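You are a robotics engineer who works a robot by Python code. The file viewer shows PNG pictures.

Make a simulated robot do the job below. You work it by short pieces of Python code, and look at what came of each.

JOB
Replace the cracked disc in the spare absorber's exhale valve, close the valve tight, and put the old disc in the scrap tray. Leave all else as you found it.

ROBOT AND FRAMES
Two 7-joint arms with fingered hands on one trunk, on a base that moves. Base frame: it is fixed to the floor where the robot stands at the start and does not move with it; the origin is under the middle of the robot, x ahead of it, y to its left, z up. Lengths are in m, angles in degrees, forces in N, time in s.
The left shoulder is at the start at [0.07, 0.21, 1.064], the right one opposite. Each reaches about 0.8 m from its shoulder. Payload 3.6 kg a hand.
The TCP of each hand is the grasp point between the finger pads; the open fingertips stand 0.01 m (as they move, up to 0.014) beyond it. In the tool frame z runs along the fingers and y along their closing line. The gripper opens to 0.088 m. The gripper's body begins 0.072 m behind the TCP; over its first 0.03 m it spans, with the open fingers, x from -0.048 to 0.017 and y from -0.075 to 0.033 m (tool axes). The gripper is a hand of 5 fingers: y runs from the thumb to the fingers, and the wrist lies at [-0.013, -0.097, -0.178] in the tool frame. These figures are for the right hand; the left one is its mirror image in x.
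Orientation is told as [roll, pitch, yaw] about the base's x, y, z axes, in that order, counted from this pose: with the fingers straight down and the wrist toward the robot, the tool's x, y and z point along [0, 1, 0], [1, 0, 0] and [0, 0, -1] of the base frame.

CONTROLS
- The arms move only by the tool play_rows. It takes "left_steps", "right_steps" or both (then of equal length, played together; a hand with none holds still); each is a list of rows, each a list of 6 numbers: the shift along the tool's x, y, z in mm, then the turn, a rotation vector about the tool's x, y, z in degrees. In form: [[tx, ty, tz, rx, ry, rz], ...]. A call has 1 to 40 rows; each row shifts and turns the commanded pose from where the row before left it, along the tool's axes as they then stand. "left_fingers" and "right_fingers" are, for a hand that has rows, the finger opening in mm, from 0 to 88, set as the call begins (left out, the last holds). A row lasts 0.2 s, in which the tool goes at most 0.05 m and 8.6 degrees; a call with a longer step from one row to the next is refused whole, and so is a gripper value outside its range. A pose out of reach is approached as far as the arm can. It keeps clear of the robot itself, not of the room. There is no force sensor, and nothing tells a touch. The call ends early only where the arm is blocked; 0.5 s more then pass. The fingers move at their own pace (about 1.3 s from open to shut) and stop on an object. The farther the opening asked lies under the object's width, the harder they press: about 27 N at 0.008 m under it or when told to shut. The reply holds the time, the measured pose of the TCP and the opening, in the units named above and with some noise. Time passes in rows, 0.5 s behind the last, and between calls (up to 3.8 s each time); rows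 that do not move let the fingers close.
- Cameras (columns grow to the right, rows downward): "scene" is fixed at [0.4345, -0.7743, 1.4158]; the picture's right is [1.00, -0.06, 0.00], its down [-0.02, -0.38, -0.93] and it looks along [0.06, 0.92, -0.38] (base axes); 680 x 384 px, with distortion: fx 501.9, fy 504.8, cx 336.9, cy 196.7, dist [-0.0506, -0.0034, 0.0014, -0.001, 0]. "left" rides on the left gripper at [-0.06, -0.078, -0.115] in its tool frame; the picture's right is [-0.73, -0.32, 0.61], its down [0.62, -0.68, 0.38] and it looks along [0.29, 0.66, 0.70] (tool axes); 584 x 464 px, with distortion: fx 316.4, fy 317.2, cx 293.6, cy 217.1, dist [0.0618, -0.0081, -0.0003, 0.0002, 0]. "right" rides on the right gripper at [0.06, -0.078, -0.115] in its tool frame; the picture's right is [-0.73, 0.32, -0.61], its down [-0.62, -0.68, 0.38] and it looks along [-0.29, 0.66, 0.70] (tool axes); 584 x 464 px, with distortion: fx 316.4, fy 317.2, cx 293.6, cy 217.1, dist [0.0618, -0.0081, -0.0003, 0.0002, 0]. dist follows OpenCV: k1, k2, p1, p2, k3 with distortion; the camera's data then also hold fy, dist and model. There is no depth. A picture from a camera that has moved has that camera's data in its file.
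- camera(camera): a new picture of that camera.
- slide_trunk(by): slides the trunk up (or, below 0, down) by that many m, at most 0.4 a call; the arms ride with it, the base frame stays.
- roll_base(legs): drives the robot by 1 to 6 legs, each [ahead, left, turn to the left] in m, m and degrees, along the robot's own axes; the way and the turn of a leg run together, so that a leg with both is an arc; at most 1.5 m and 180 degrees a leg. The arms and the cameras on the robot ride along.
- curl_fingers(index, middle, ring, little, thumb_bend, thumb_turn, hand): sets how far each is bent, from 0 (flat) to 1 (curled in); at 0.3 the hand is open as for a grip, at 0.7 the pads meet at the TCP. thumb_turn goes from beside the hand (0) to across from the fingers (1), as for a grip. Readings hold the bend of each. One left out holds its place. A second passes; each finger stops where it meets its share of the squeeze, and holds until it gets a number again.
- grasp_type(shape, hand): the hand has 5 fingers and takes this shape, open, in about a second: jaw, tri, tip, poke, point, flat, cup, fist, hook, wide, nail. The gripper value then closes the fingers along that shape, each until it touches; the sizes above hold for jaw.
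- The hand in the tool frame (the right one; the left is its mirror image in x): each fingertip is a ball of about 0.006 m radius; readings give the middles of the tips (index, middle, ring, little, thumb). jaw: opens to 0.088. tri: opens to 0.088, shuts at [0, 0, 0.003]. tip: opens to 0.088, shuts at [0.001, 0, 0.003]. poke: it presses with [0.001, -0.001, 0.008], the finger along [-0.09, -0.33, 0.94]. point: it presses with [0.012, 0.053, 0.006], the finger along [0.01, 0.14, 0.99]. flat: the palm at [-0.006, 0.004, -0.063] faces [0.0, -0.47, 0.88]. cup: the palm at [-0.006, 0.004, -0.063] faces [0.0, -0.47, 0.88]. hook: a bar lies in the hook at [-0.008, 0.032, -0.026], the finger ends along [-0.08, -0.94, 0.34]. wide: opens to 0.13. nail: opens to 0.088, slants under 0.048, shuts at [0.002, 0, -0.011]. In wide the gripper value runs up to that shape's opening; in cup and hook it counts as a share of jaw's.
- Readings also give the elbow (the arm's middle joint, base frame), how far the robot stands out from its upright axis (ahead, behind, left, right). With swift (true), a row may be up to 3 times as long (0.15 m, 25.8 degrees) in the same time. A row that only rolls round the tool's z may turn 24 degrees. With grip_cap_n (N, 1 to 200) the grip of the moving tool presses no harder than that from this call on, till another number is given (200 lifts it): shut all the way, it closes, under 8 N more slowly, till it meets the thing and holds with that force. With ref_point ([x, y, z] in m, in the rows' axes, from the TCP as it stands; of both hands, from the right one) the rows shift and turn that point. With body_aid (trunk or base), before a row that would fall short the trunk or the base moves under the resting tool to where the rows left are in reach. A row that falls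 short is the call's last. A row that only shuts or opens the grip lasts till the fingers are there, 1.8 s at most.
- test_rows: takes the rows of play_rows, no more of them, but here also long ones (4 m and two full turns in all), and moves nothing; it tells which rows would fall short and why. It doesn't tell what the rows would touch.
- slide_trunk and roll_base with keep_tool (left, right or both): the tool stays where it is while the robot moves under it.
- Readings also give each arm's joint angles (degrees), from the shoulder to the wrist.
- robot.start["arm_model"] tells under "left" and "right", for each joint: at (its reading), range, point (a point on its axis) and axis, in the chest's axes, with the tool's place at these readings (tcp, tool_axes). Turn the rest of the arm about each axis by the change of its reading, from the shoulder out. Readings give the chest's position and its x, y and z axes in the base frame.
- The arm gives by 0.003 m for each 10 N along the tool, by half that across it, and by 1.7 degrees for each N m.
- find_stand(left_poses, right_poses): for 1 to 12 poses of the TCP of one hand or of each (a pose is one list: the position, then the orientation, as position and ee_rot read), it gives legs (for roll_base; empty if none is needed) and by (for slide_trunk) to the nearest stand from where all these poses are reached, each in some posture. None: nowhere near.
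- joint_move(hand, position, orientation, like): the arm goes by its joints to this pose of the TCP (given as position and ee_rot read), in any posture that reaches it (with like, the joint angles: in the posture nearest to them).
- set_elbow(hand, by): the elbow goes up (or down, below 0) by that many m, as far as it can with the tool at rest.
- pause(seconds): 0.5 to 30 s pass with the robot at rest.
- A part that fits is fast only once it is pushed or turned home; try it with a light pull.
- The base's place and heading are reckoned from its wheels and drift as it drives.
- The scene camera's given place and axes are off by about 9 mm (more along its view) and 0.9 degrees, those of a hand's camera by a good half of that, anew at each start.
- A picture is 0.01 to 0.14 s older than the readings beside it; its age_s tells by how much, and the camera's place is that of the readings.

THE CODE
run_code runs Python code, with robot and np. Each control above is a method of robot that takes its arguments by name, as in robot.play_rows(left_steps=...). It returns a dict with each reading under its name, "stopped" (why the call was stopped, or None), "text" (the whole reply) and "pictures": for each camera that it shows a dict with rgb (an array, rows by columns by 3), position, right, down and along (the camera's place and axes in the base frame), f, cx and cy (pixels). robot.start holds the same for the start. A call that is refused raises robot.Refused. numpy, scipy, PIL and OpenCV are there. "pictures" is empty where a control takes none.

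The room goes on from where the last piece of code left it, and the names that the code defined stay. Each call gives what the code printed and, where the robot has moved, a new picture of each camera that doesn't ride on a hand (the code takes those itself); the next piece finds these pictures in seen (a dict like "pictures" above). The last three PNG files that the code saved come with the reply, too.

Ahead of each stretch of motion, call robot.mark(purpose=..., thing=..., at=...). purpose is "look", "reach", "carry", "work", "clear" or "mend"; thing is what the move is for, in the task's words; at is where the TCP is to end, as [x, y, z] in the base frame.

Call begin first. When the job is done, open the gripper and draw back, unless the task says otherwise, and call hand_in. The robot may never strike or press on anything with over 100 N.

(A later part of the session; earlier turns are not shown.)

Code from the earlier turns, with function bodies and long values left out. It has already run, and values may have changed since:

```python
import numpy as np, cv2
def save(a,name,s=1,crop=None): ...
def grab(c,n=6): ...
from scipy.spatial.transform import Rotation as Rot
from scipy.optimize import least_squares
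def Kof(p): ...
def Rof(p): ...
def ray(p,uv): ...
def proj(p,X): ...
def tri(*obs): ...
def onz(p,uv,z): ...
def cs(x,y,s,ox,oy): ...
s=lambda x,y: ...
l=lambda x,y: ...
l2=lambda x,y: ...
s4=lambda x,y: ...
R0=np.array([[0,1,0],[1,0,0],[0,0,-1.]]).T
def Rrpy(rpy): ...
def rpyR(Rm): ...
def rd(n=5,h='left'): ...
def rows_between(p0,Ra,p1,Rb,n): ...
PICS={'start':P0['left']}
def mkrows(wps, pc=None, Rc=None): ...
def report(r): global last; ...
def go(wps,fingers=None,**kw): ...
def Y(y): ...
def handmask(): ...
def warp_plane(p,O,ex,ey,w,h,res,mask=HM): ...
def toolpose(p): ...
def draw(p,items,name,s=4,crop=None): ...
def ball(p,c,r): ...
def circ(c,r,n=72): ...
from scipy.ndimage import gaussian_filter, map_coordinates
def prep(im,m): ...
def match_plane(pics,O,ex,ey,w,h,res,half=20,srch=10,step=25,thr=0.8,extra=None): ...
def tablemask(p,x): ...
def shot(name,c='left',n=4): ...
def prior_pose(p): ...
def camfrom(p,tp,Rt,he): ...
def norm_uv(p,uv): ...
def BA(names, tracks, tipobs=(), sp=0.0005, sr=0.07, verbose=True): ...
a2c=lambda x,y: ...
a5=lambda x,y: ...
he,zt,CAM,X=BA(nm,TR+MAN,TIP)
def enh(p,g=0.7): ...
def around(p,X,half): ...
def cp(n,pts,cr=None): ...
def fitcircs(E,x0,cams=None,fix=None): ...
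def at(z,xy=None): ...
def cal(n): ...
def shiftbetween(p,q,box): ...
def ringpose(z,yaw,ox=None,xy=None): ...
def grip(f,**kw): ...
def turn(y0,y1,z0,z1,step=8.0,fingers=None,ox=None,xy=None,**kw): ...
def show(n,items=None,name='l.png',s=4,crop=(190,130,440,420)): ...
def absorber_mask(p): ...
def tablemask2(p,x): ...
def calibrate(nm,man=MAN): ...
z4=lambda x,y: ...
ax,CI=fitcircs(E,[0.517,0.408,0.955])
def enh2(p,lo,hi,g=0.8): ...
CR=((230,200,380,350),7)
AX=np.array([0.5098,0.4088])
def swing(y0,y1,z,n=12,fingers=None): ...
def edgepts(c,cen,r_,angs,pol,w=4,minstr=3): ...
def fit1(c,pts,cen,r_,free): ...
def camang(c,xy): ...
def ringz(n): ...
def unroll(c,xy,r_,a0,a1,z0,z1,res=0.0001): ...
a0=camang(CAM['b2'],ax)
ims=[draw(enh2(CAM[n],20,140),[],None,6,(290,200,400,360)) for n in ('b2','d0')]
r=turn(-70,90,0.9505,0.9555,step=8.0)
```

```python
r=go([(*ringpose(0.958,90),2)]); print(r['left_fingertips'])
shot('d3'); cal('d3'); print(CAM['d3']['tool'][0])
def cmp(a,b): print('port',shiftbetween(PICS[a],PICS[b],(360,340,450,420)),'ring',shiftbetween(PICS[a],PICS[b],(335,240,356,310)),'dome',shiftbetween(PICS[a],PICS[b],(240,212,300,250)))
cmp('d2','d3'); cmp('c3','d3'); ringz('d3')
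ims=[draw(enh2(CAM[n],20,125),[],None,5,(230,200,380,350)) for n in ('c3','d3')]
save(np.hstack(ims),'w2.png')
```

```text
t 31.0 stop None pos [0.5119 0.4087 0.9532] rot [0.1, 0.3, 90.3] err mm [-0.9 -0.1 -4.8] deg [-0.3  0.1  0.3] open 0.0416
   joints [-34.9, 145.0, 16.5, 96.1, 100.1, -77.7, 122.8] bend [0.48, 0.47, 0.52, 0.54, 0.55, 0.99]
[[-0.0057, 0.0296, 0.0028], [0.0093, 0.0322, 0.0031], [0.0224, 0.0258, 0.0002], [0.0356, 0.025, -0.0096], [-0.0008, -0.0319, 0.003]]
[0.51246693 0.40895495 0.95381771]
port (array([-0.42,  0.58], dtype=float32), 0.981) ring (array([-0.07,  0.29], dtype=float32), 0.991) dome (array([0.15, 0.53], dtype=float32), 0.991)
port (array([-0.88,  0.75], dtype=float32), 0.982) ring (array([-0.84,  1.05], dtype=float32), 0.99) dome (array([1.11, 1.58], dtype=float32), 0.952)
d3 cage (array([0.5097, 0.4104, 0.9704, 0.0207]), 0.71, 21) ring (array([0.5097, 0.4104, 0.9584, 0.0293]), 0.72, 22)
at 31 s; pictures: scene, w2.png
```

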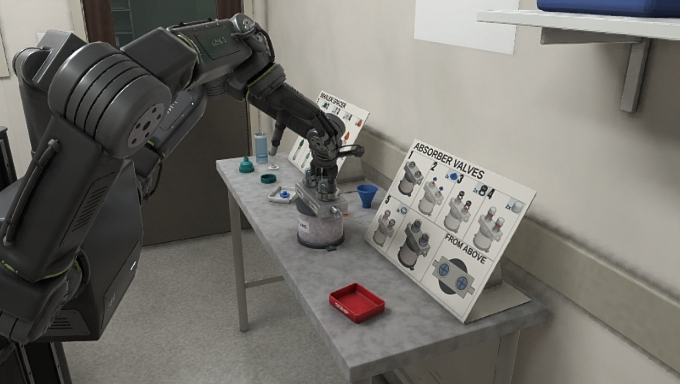

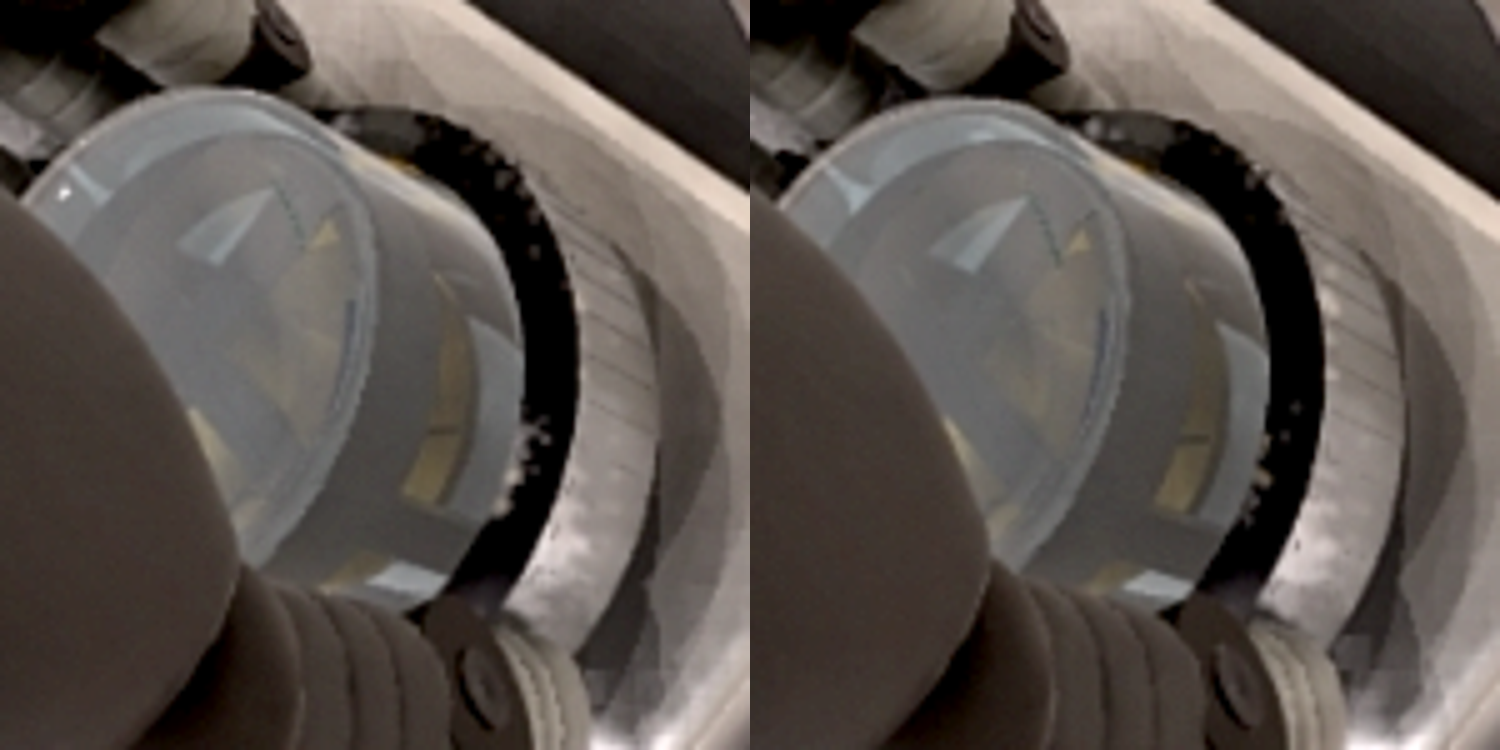

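```python
def stroke_off(zg,zend,tag):
    robot.mark(purpose='work',thing='ring of the exhale valve',at=ringpose(zend,90)[0].tolist())
    r=go([(*ringpose(zg,90),1),(*ringpose(zg,90),2)],fingers=74)
    if r['left_opening']<0.068: r=grip(74)
    r=swing(90,-70,zg)
    shot(tag+'0'); cal(tag+'0')
    r=grip(0)
    r=turn(-70,90,zg+0.001,zend,step=8.0); print(r['left_fingertips'])
    shot(tag+'2'); cal(tag+'2'); print(CAM[tag+'2']['tool'][0])
stroke_off(0.951,0.9585,'e')
cmp('d3','e2')
ims=[draw(enh2(CAM[n],20,125),[],None,5,(230,200,380,350)) for n in ('d3','e2')]
save(np.hstack(ims),'w2.png')
```

```text
t 32.3 stop None pos [0.5112 0.408  0.9532] rot [0.0, 0.4, 90.0] err mm [-1.6 -0.8  2.2] deg [-0.4  0.   0. ] open 0.0769
   joints [-35.1, 144.8, 16.5, 96.3, 99.9, -77.5, 122.8] bend [0.35, 0.33, 0.36, 0.38, 0.37, 0.98]
t 35.4 stop None pos [0.505  0.4052 0.9529] rot [-0.3, -0.4, -70.0] err mm [-2.  -2.6  1.9] deg [-0.48  0.15 -0.  ] open 0.0731
   joints [-46.5, 114.6, 39.4, 75.5, 144.7, -73.1, -75.4] bend [0.36, 0.36, 0.36, 0.36, 0.37, 0.98]
t 36.9 stop None pos [0.5044 0.4073 0.9511] rot [-0.3, -0.3, -70.0] err mm [-2.6 -0.5  0.1] deg [-0.38  0.18 -0.  ] open 0.0468
   joints [-46.5, 114.6, 39.3, 75.5, 144.6, -73.1, -75.4] bend [0.48, 0.47, 0.51, 0.52, 0.52, 0.99]
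   tips [[-0.0054, 0.0302, 0.0029], [0.0091, 0.0325, 0.0027], [0.0222, 0.0271, 0.0001], [0.0366, 0.0283, -0.0102], [-0.0001, -0.0318, 0.0022]]
t 41.5 stop None pos [0.5124 0.4093 0.9547] rot [-0.2, 0.2, 90.0] err mm [-0.4  0.5 -3.8] deg [-0.2 -0.2  0. ] open 0.0417
   joints [-34.9, 144.8, 16.9, 96.4, 99.5, -78.0, 123.1] bend [0.48, 0.47, 0.52, 0.53, 0.55, 1.0]
[[-0.0061, 0.0304, 0.0039], [0.0091, 0.0325, 0.0027], [0.023, 0.0266, -0.0005], [0.036, 0.0264, -0.01], [0.0, -0.0311, 0.0028]]
[0.51278328 0.40842843 0.95464072]
port (array([-0.84, -0.59], dtype=float32), 0.988) ring (array([-1.84, -0.43], dtype=float32), 0.984) dome (array([-0.32,  0.36], dtype=float32), 0.954)
at 42 s; pictures: scene, w2.png
```

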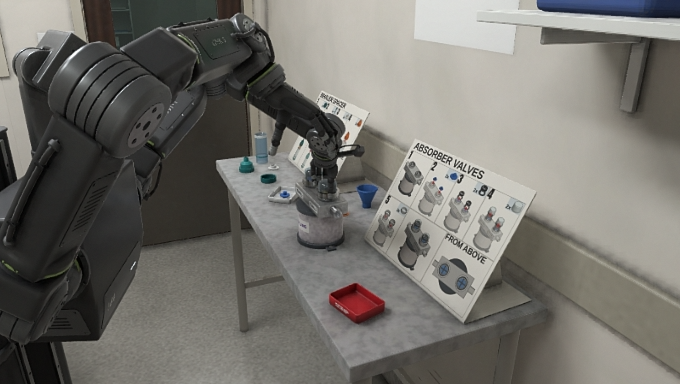

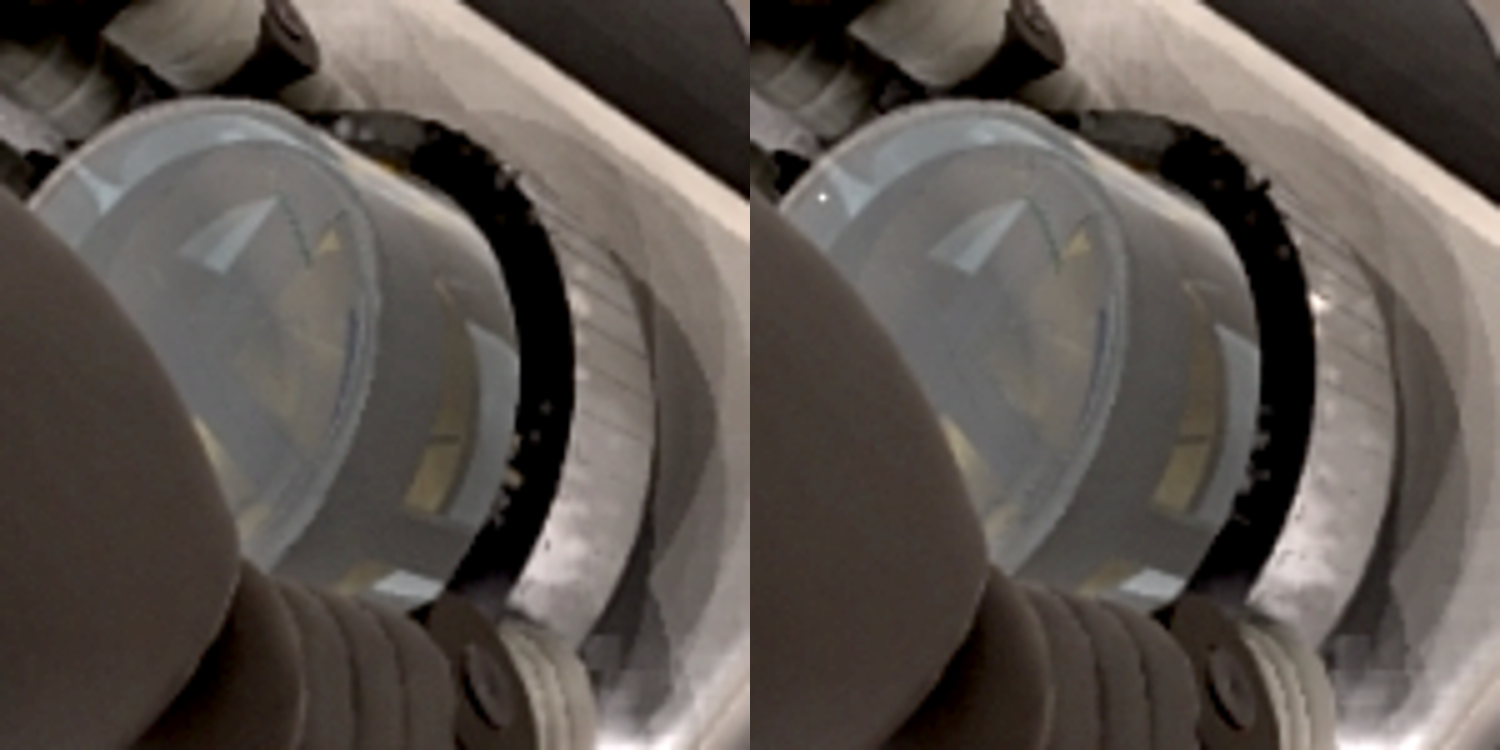

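```python
stroke_off(0.9515,0.9595,'f')
cmp('e2','f2')
ims=[draw(enh2(CAM[n],20,125),[],None,5,(230,200,380,350)) for n in ('e2','f2')]
save(np.hstack(ims),'w2.png')
```

```text
t 42.8 stop None pos [0.5128 0.4066 0.9525] rot [0.0, 0.2, 90.1] err mm [ 0.  -2.2  1. ] deg [-0.2 -0.   0.1] open 0.077
   joints [-35.4, 144.7, 16.9, 96.2, 99.5, -77.7, 123.0] bend [0.34, 0.34, 0.37, 0.38, 0.36, 0.98]
t 45.9 stop None pos [0.506  0.4074 0.9514] rot [0.0, -0.5, -70.0] err mm [-1.  -0.4 -0.1] deg [-0.47 -0.17  0.  ] open 0.0734
   joints [-46.6, 114.5, 39.5, 75.5, 144.7, -73.0, -75.6] bend [0.36, 0.36, 0.37, 0.37, 0.37, 0.98]
t 47.7 stop None pos [0.5065 0.4081 0.9512] rot [-0.2, -0.3, -69.9] err mm [-0.5  0.3 -0.3] deg [-0.35  0.09  0.1 ] open 0.0421
   joints [-46.5, 114.6, 39.4, 75.5, 144.6, -73.1, -75.4] bend [0.48, 0.47, 0.52, 0.54, 0.55, 0.99]
   tips [[-0.0054, 0.0304, 0.0027], [0.0091, 0.0314, 0.0035], [0.023, 0.0261, -0.0007], [0.0356, 0.0249, -0.0098], [-0.0004, -0.0304, 0.0036]]
t 52.3 stop None pos [0.5134 0.4087 0.9535] rot [-0.1, 0.2, 90.1] err mm [ 0.6 -0.1 -6. ] deg [-0.2 -0.1  0.1] open 0.0414
   joints [-35.0, 144.5, 17.4, 96.5, 99.3, -78.4, 123.3] bend [0.48, 0.46, 0.52, 0.54, 0.55, 0.99]
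[[-0.0062, 0.0297, 0.0033], [0.0092, 0.0314, 0.003], [0.023, 0.0261, -0.0007], [0.0356, 0.0249, -0.0098], [-0.0004, -0.0304, 0.0036]]
[0.51334263 0.40788109 0.95371284]
port (array([ 0.57, -1.61], dtype=float32), 0.988) ring (array([-0.54, -2.44], dtype=float32), 0.983) dome (array([-0.  , -1.58], dtype=float32), 0.97)
at 52 s; pictures: scene, w2.png
```

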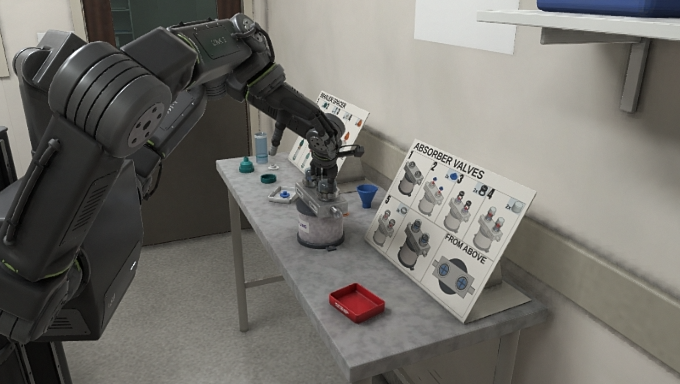

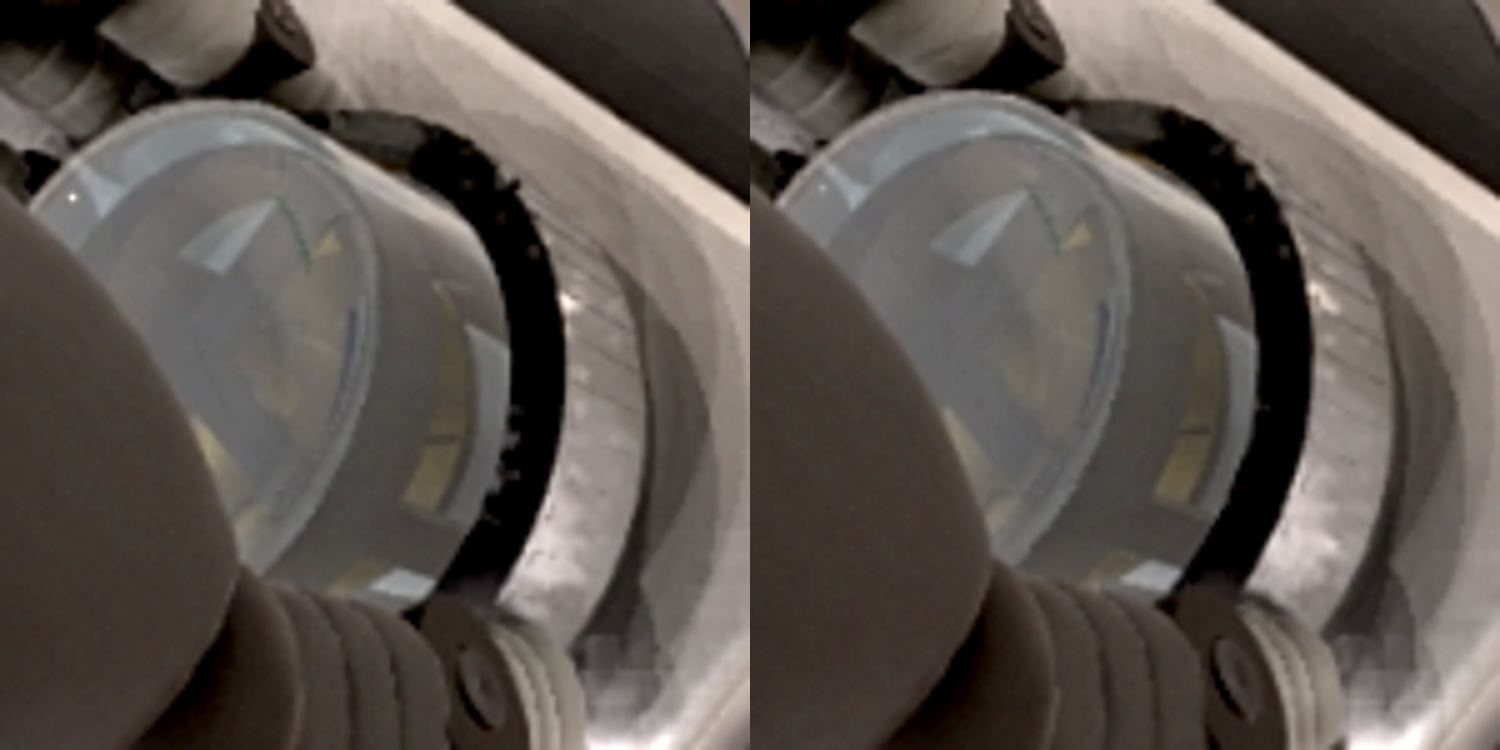

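```python
stroke_off(0.9525,0.9585,'g')
cmp('f2','g2')
ims=[draw(enh2(CAM[n],20,125),[],None,5,(230,200,380,350)) for n in ('f2','g2')]
save(np.hstack(ims),'w2.png')
```

```text
t 53.5 stop None pos [0.5125 0.406  0.9525] rot [-0.1, 0.2, 90.0] err mm [-0.3 -2.8  0. ] deg [-0.2 -0.1  0. ] open 0.0766
   joints [-35.5, 144.4, 17.4, 96.3, 99.2, -78.2, 123.3] bend [0.33, 0.33, 0.37, 0.38, 0.37, 0.98]
t 56.6 stop None pos [0.5055 0.4064 0.9518] rot [-0.1, -0.5, -69.9] err mm [-1.5 -1.4 -0.7] deg [-0.5  -0.08  0.1 ] open 0.0742
   joints [-45.9, 114.5, 39.0, 75.8, 144.8, -72.9, -75.3] bend [0.36, 0.36, 0.37, 0.38, 0.36, 0.98]
t 58.3 stop None pos [0.5048 0.4067 0.9525] rot [-0.1, -0.3, -69.7] err mm [-2.2 -1.1  0. ] deg [-0.32 -0.01  0.3 ] open 0.0439
   joints [-45.9, 114.5, 38.9, 75.8, 144.6, -72.9, -75.1] bend [0.49, 0.47, 0.51, 0.53, 0.53, 0.99]
   tips [[-0.0064, 0.029, 0.0032], [0.0107, 0.0322, 0.0038], [0.0228, 0.0267, 0.0003], [0.0362, 0.0263, -0.0108], [-0.0006, -0.0317, 0.0029]]
t 62.9 stop None pos [0.5136 0.4087 0.9552] rot [-0.6, 0.0, 90.1] err mm [ 0.8 -0.1 -3.3] deg [ 0.  -0.6  0.1] open 0.042
   joints [-34.6, 144.7, 16.9, 96.7, 99.2, -77.9, 123.5] bend [0.48, 0.46, 0.51, 0.54, 0.55, 0.99]
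[[-0.0063, 0.0298, 0.0031], [0.0107, 0.0322, 0.0038], [0.0232, 0.0274, -0.0003], [0.0362, 0.0263, -0.0108], [-0.0016, -0.0312, 0.0025]]
[0.51402296 0.40860149 0.95474855]
port (array([0.07, 1.85], dtype=float32), 0.987) ring (array([-0.36,  0.68], dtype=float32), 0.991) dome (array([0.79, 1.36], dtype=float32), 0.943)
at 63 s; pictures: scene, w2.png
```

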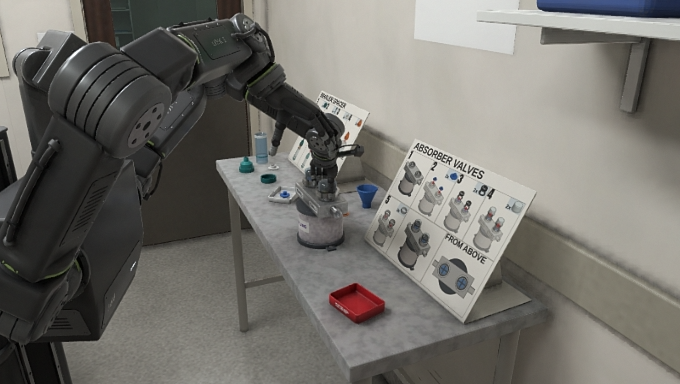

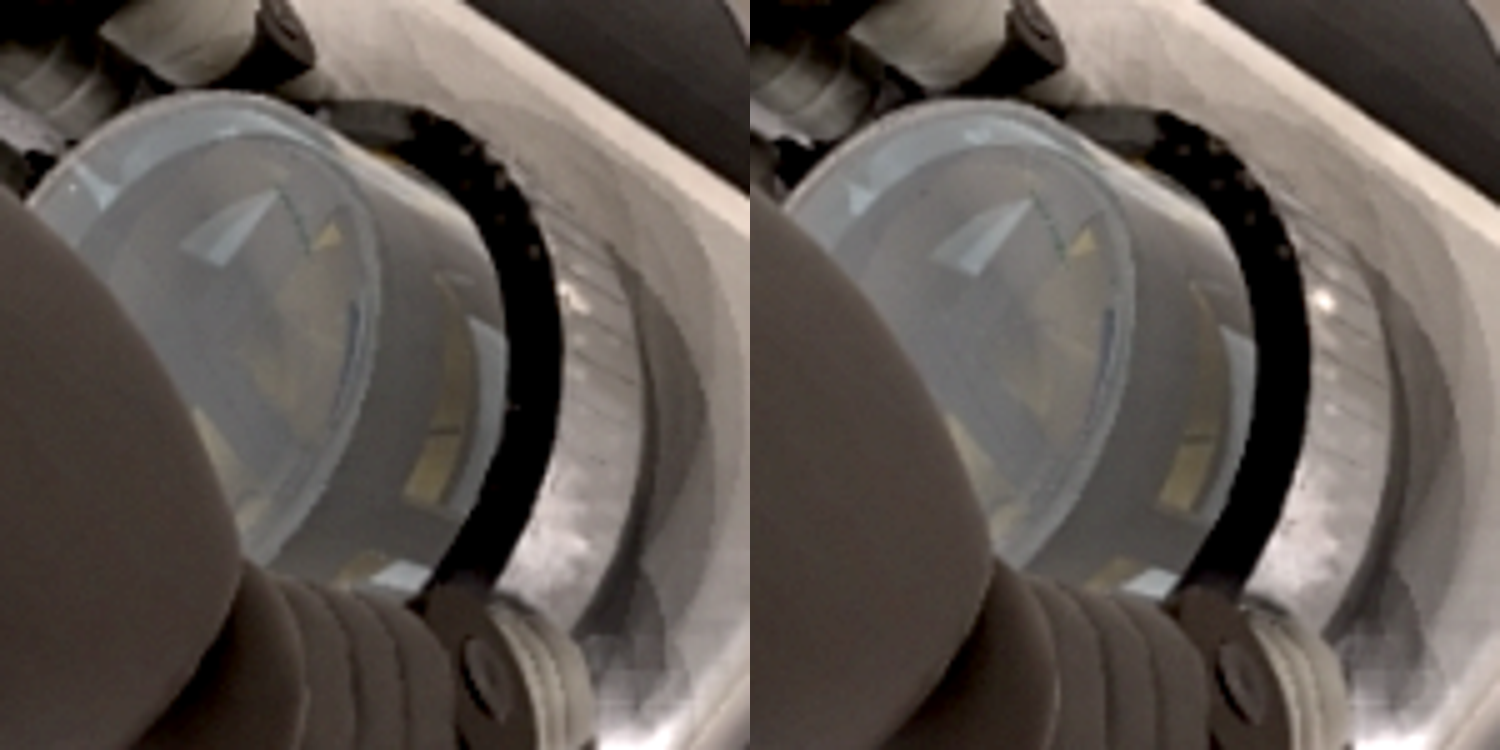

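```python
stroke_off(0.9535,0.960,'h')
cmp('g2','h2')
ims=[draw(enh2(CAM[n],20,125),[],None,5,(230,200,380,350)) for n in ('g2','h2')]
save(np.hstack(ims),'w2.png')
```

```text
t 64.1 stop None pos [0.5101 0.4068 0.9536] rot [-0.4, 0.1, 90.1] err mm [-2.7 -2.   0.1] deg [-0.1 -0.4  0.1] open 0.0771
   joints [-35.1, 144.6, 17.0, 96.6, 99.4, -77.9, 123.4] bend [0.34, 0.34, 0.37, 0.37, 0.37, 0.98]
t 67.2 stop None pos [0.5062 0.4069 0.9536] rot [0.2, -0.1, -69.7] err mm [-0.8 -0.9  0.1] deg [-0.02 -0.22  0.3 ] open 0.0732
   joints [-46.1, 114.3, 39.4, 76.2, 144.1, -72.7, -75.0] bend [0.37, 0.36, 0.37, 0.36, 0.37, 0.98]
t 69.1 stop None pos [0.5055 0.4073 0.9516] rot [0.1, 0.1, -69.7] err mm [-1.5 -0.5 -1.9] deg [ 0.13 -0.06  0.3 ] open 0.043
   joints [-46.1, 114.4, 39.3, 76.1, 144.0, -72.7, -74.9] bend [0.49, 0.48, 0.53, 0.54, 0.53, 0.99]
   tips [[-0.0049, 0.0286, 0.0025], [0.0095, 0.0308, 0.0032], [0.0234, 0.026, 0.0006], [0.0357, 0.0256, -0.0103], [-0.0008, -0.0318, 0.0028]]
t 73.9 stop None pos [0.5109 0.4073 0.9604] rot [-0.2, 0.0, 90.3] err mm [-1.9 -1.5  0.4] deg [ 0.  -0.2  0.3] open 0.0414
   joints [-34.4, 145.3, 16.6, 96.2, 100.6, -78.1, 122.7] bend [0.48, 0.47, 0.52, 0.54, 0.55, 1.0]
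[[-0.006, 0.0302, 0.0033], [0.0094, 0.031, 0.0036], [0.0234, 0.026, 0.0006], [0.0357, 0.0256, -0.0103], [0.0, -0.0303, 0.0019]]
[0.51149544 0.40582514 0.96009691]
port (array([-6.94, -0.51], dtype=float32), 0.245) ring (array([-3.52, -0.26], dtype=float32), 0.905) dome (array([4.75, 2.46], dtype=float32), 0.818)
at 74 s; pictures: scene, w2.png
```

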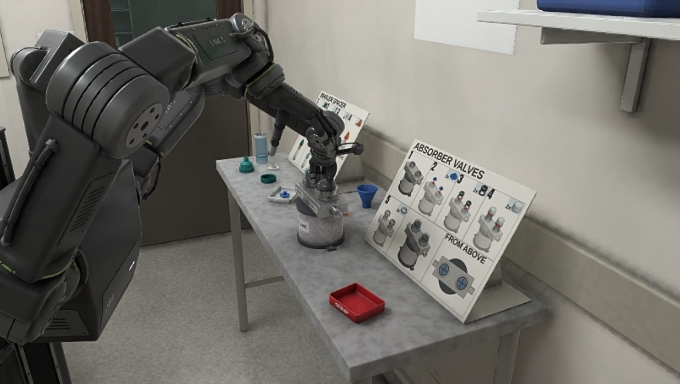

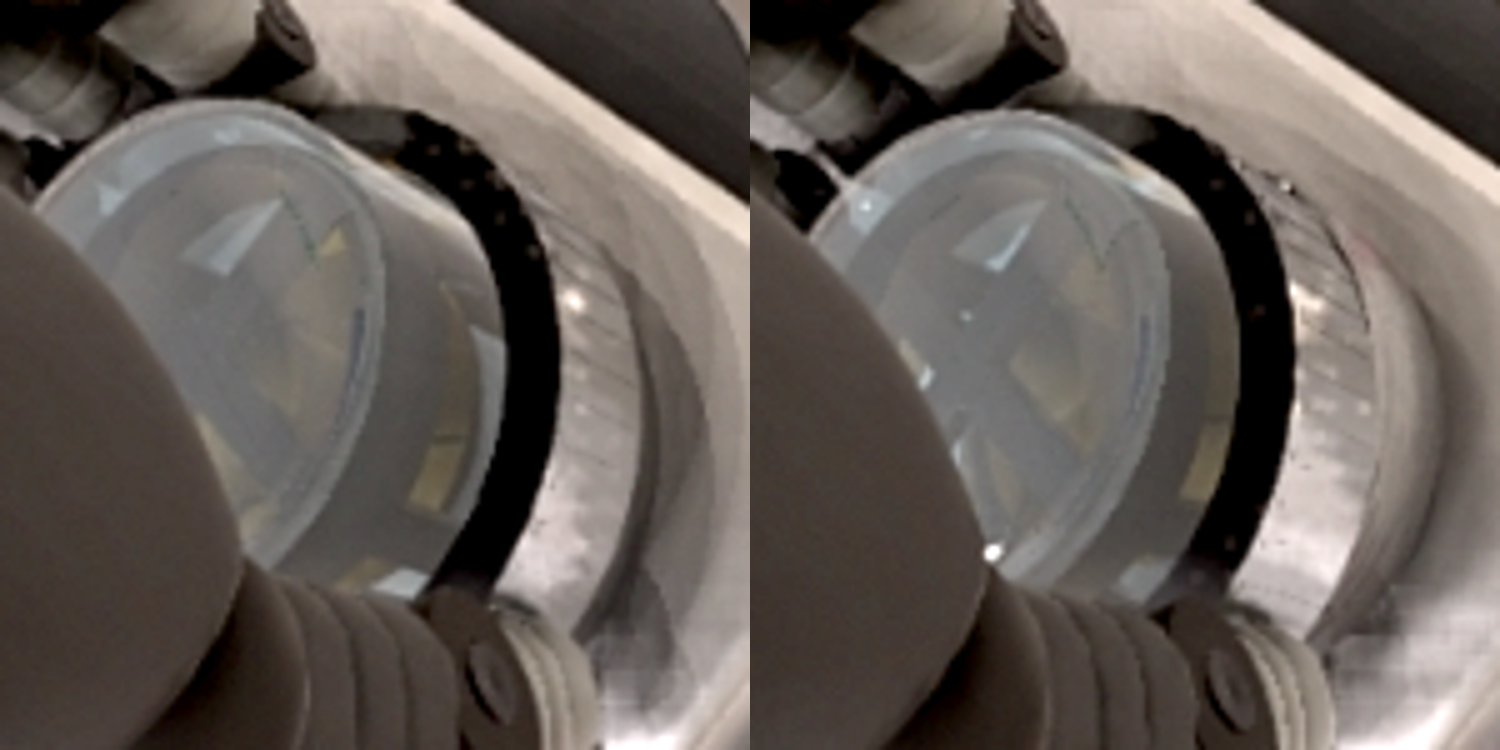

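```python
Cab=np.array([0.4935,0.458]); uu=np.array([-0.310,0.951]); vv=np.array([0.951,0.310])
def ab(a,b): return Cab+a*vv+b*uu
P_ring=ab(-0.09,-0.19);P_cage=ab(0.02,-0.195);P_dome=ab(0.04,-0.275); print(P_ring,P_cage,P_dome)
xy=AX+np.array([0.001,0.0015])
rows,_,_=mkrows([(*ringpose(0.975,90,xy=xy),3),(*ringpose(1.005,85,xy=xy),3),(*ringpose(0.99,45,xy=(0.485,0.30)),6),(*ringpose(0.83,20,xy=P_ring),6),(*ringpose(0.808,20,xy=P_ring),2)])
print(robot.test_rows(left_steps=rows)['text'])
robot.mark(purpose='carry',thing='ring of the exhale valve',at=ringpose(0.808,20,xy=P_ring)[0].tolist())
r=go([(*ringpose(0.972,88,xy=xy),3),(*ringpose(1.005,80,xy=xy),4)])
shot('i0'); show('i0')
save(grab('scene')['rgb'],'s.png',10,(280,135,380,230))
```

```text
[0.46681 0.24941] [0.57297  0.278755] [0.61679  0.208875]
every row is in reach
left fingertips at the last pose, as now bent (base frame): [[0.496, 0.249, 0.805], [0.493, 0.263, 0.804], [0.483, 0.274, 0.808], [0.478, 0.287, 0.819], [0.437, 0.233, 0.806]]
t 75.7 stop None pos [0.5109 0.4079 1.0043] rot [0.2, 0.2, 80.2] err mm [-2.9 -1.9 -0.7] deg [-0.16  0.23  0.2 ] open 0.0414
   joints [-27.8, 143.0, 17.3, 97.2, 98.6, -78.3, 110.9] bend [0.48, 0.47, 0.52, 0.54, 0.55, 1.0]
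i0 tool [0.5109 0.4077 1.004 ] [ 0.27  0.21 80.2 ]
at 76 s; pictures: scene, l.png, s.png
```

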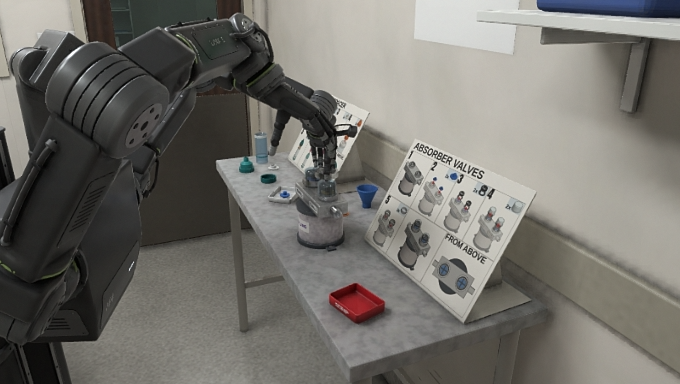

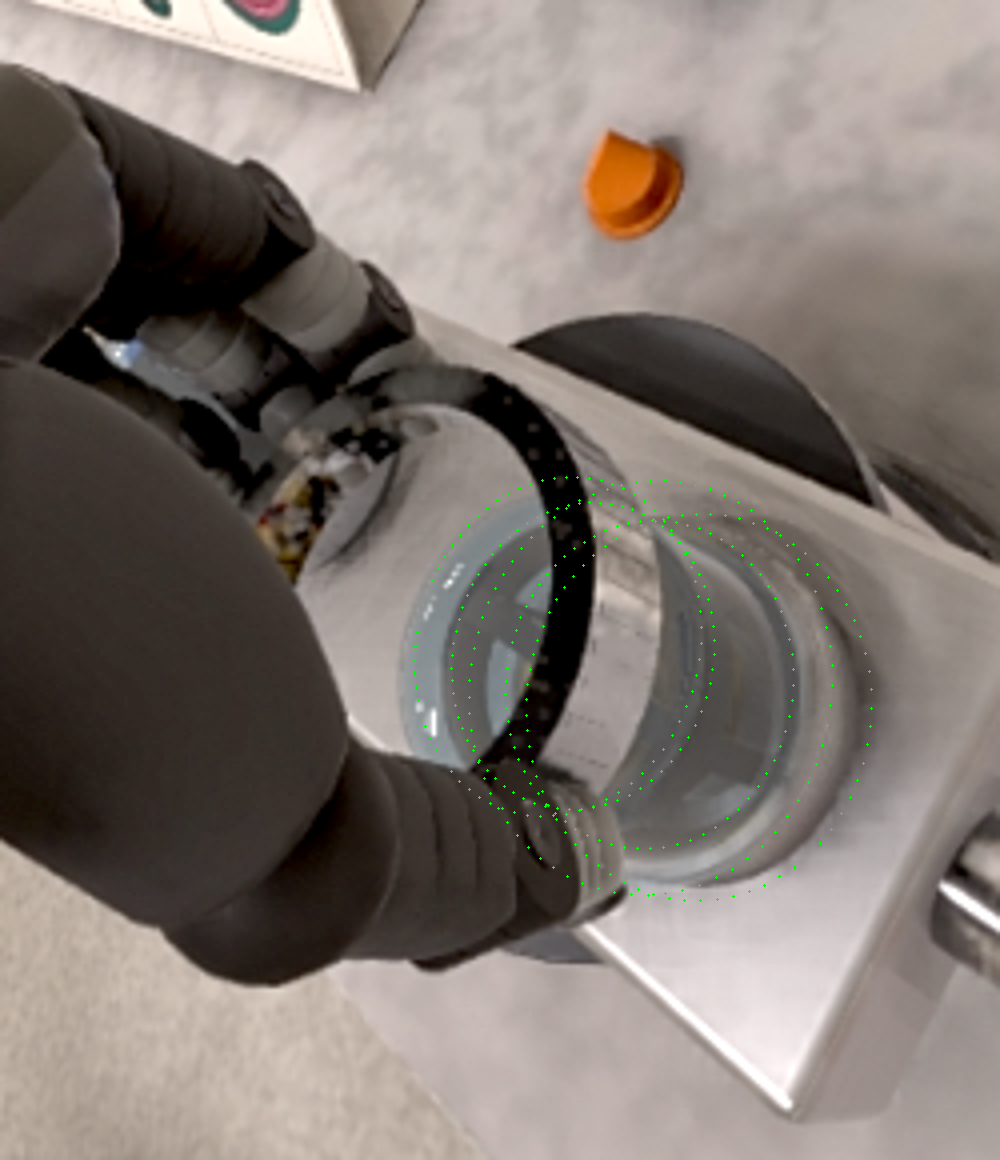

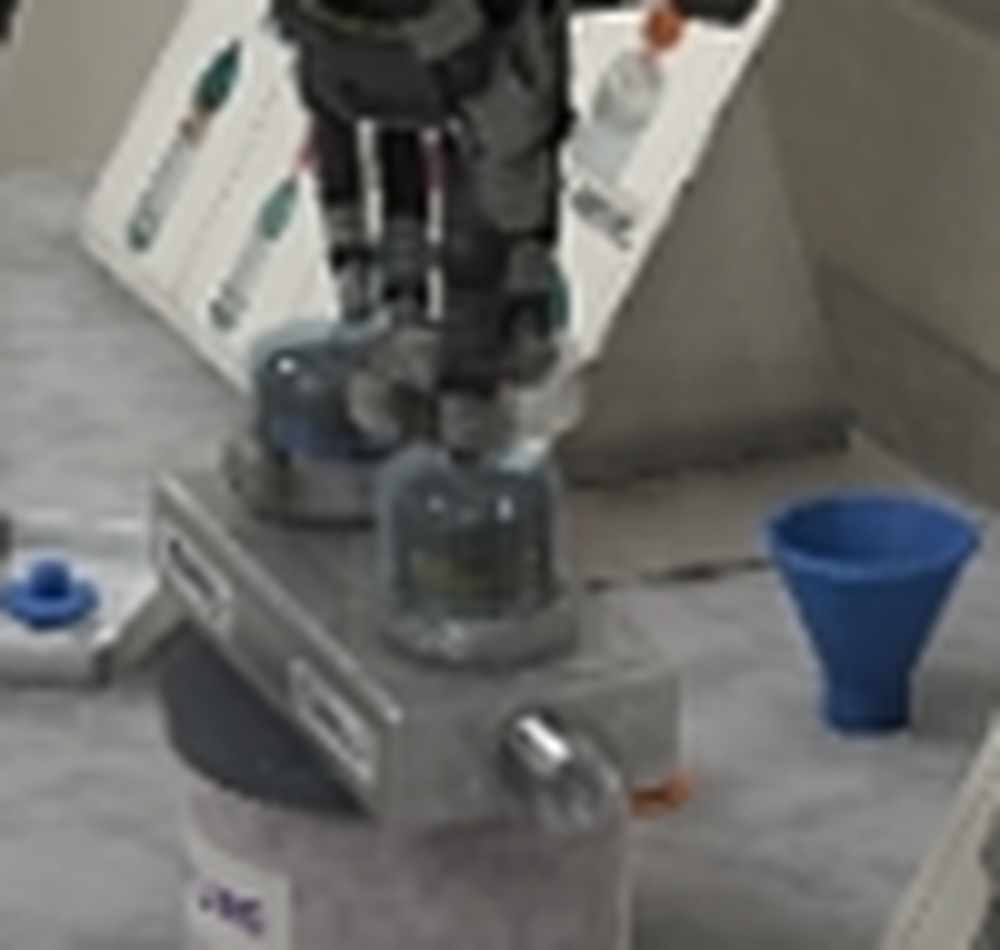

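```python
r=go([(*ringpose(0.995,62,xy=(0.495,0.345)),3),(*ringpose(0.95,45,xy=(0.475,0.275)),3),(*ringpose(0.87,25,xy=P_ring),3),(*ringpose(0.825,20,xy=P_ring),3)])
shot('i1'); cal('i1')
save(PICS['i1']['rgb'],'l.png',2)
draw(enh2(CAM['i1'],20,170),[],'l2.png',CR[1],CR[0])
rr=grab('right'); save(rr['rgb'],'r.png',2)
```

```text
t 78.8 stop None pos [0.4656 0.2438 0.8249] rot [-0.1, -0.1, 20.1] err mm [-2.2 -2.8 -0.1] deg [-0.06 -0.13  0.1 ] open 0.0413
   joints [-50.0, 134.2, 28.2, 130.4, 48.2, -58.6, 115.9] bend [0.49, 0.47, 0.52, 0.54, 0.55, 1.0]
at 79 s; pictures: scene, l.png, l2.png, r.png
```

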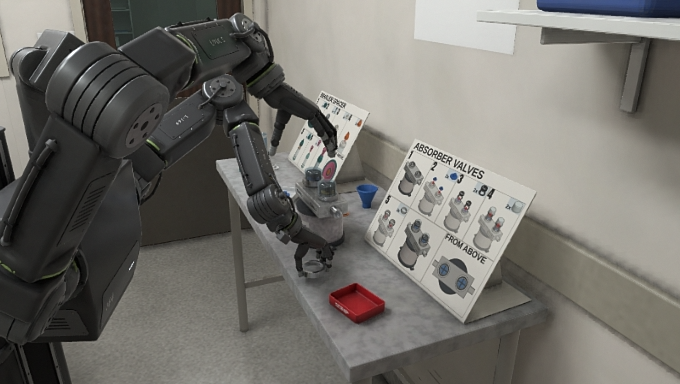

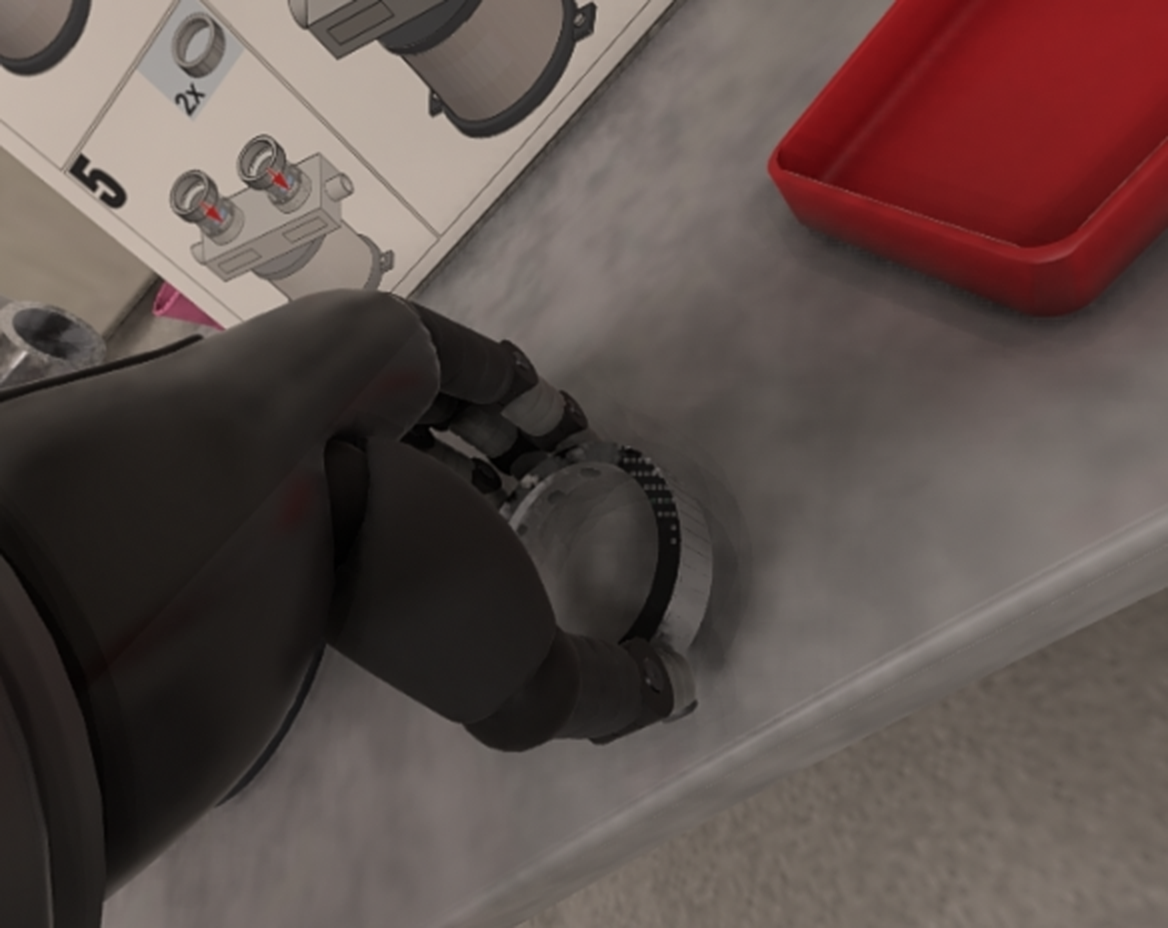

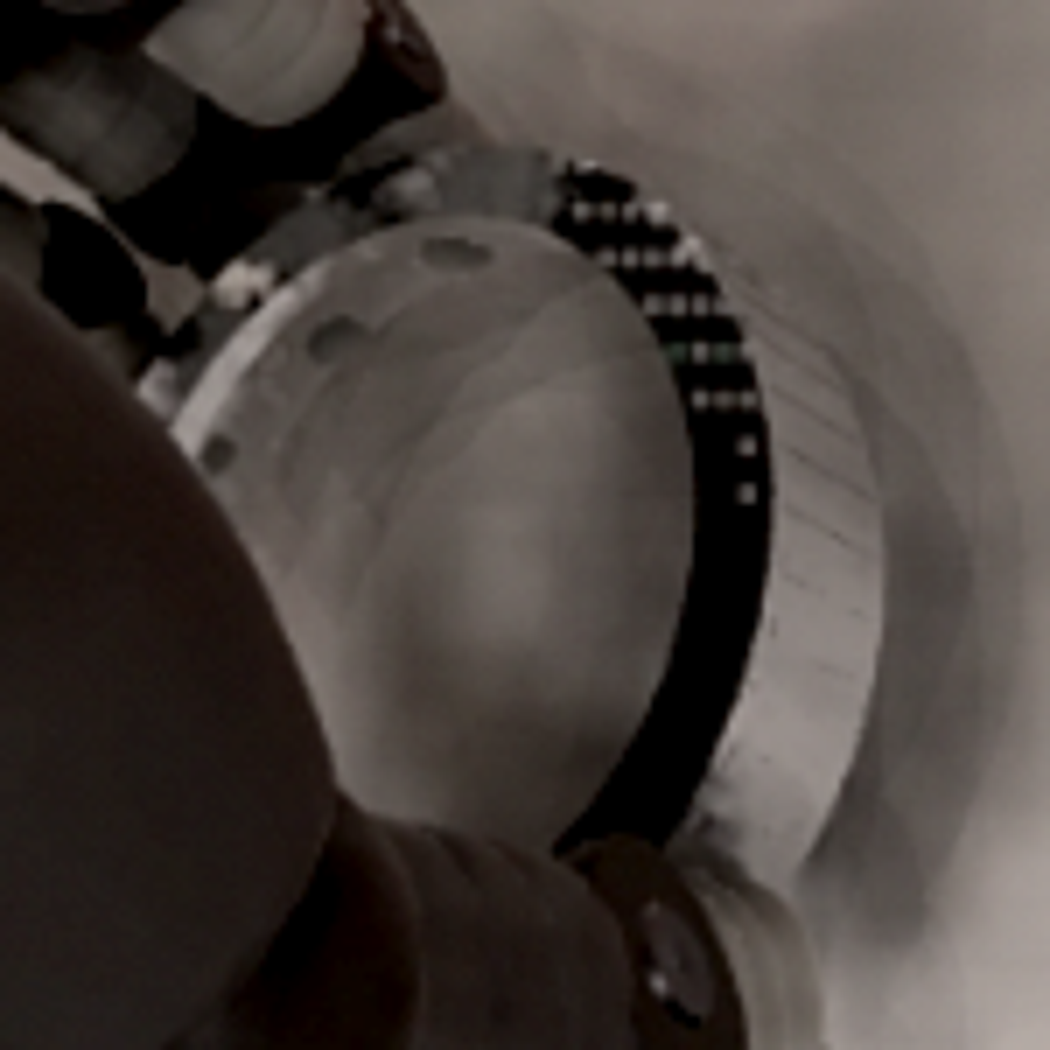

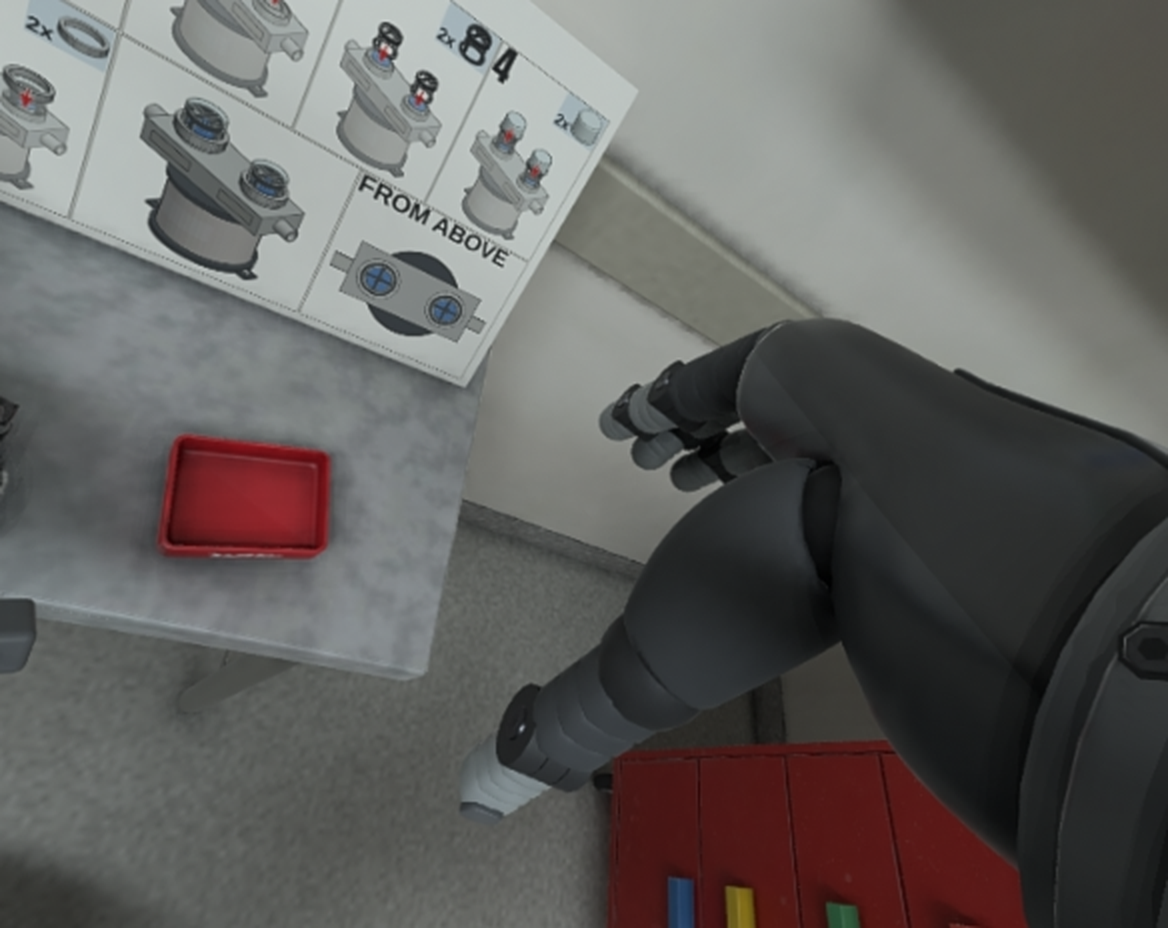

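```python
MAN=[('free',{'a0':l(533,1098),'a1':l2(735,776)},0.7),('free',{'a0':l(880,635),'a1':l2(790,534),'c2':z4(955,870)},0.7)]
nm=['a0','a1','a2','b1','b2','c1','c2','i0','i1']
he,zt,CAM2,X=calibrate(nm,MAN); CAM.update(CAM2)
def toolcam(n):
    return camfrom(PICS[n],np.zeros(3),R0,he)   # tool at the origin, pointing straight down, yaw 0: base x=tool y, base y=tool x, z up
def fit_tilt(c,EE,model,x0,tilt=True,free=()):
    # model: key->(dz,r); returns centre, tilt
    RY={k:[ray(c,uv) for _,uv in v] for k,v in EE.items()}
    def res(x):
        Rm_=Rot.from_rotvec([x[3],x[4],0]).as_matrix(); o=[]; md={k:list(v) for k,v in model.items()}
        for j,(k,i) in enumerate(free): md[k][i]=x[5+j]
        for k in RY:
            dz,r_=md[k]
            for cc,d in RY[k]:
                c2=Rm_.T@(cc-x[:3]); d2=Rm_.T@d; P_=c2+d2*(dz-c2[2])/d2[2]; o.append((np.hypot(*P_[:2])-r_)*1000)
        if not tilt: o+=[x[3]*1e4,x[4]*1e4]
        return np.array(o)
    sol=least_squares(res,[*x0,0,0]+[model[k][i] for k,i in free],loss='soft_l1',f_scale=0.3,x_scale=0.001); x=sol.x
    print('centre',x[:3].round(4),'tilt',np.degrees(x[3:5]).round(1),'free',x[5:].round(4),'rms',np.sqrt(np.mean(sol.fun**2)).round(2)); return x
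EE={'to':cp('i1',[(520,145),(630,185),(715,280),(760,390),(772,500),(760,620),(725,740),(670,835)],CR),
    'ti':cp('i1',[(175,430),(250,320),(350,245),(470,215),(560,235),(640,305),(685,410),(693,520),(675,650),(630,755),(565,840)],CR),
    'bo':cp('i1',[(850,400),(878,490),(885,600),(868,720),(830,830)],CR)}
x=fit_tilt(toolcam('i1'),EE,{'to':(0,0.029),'ti':(0,0.0235),'bo':(-0.0155,0.029)},[0,0.003,0.005],free=[('ti',1),('bo',0)])
x=fit_tilt(toolcam('i1'),EE,{'to':(0,0.029),'ti':(0,0.0235),'bo':(-0.0155,0.029)},[0,0.003,0.005],tilt=False,free=[('ti',1),('bo',0)])
```

```text
{'a0': 142, 'a1': 142, 'a2': 115, 'b1': 52, 'b2': 54, 'c1': 85, 'c2': 45, 'i0': 39, 'i1': 19}
he t mm [ 1.35  0.31 -1.95] +- [0.52 0.5  1.06] r deg [ 0.3  -0.16 -0.27] +- [0.06 0.06 0.14] table 0.7981 0.0011
median px 0.062
a0 [-0.28  0.31 -0.48] [0.01 0.07 0.  ]
a1 [ 0.07  0.45 -0.19] [0.02 0.02 0.04]
a2 [ 0.02 -0.52 -0.07] [0.   0.01 0.  ]
b1 [-0.22 -0.16  0.23] [-0.02  0.01  0.03]
b2 [-0.19  0.21  0.07] [-0.03 -0.01 -0.02]
c1 [0.15 0.01 0.86] [ 0.   -0.05 -0.01]
c2 [ 0.08 -0.18  0.12] [ 0.03  0.   -0.03]
i0 [ 0.03 -0.17 -0.2 ] [-0.03  0.01  0.  ]
i1 [ 0.34  0.05 -0.33] [-0.   -0.01  0.  ]
centre [-0.0016  0.0036  0.0082] tilt [-0.2  0.7] free [ 0.0239 -0.0138] rms 0.11
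centre [-0.0007  0.0041  0.0071] tilt [-0.  0.] free [ 0.0238 -0.0142] rms 0.11
at 79 s; pictures: none, as the robot has not moved
```

```python
r=go([(*ringpose(0.812,20,xy=P_ring),2),(*ringpose(0.808,20,xy=P_ring),2)])
shot('i2'); cal('i2')
robot.mark(purpose='clear',thing='ring of the exhale valve',at=ringpose(0.86,20,xy=P_ring)[0].tolist())
r=grip(72)
shot('i3'); cal('i3')
ims=[draw(enh2(CAM[n],15,150),[],None,4,(210,170,400,410)) for n in ('i2','i3')]
save(np.hstack(ims),'w2.png')
```

```text
t 80.0 stop None pos [0.4654 0.2445 0.8102] rot [0.0, -0.3, 20.2] err mm [-2.4 -2.1  2.2] deg [ 0.1  -0.28  0.2 ] open 0.0413
   joints [-53.3, 134.7, 28.4, 129.6, 45.1, -58.9, 118.1] bend [0.49, 0.47, 0.52, 0.54, 0.55, 1.0]
t 81.9 stop None pos [0.4659 0.2428 0.8097] rot [0.0, -0.3, 20.2] err mm [-1.9 -3.8  1.7] deg [ 0.1  -0.28  0.2 ] open 0.0699
   joints [-53.4, 134.8, 28.4, 129.6, 45.0, -58.8, 118.2] bend [0.38, 0.34, 0.37, 0.38, 0.4, 0.98]
   tips [[-0.0052, 0.0416, 0.0031], [0.0094, 0.0459, 0.0028], [0.023, 0.0437, 0.0002], [0.0361, 0.0422, -0.0127], [-0.0007, -0.0423, 0.0013]]
at 82 s; pictures: scene, w2.png
```

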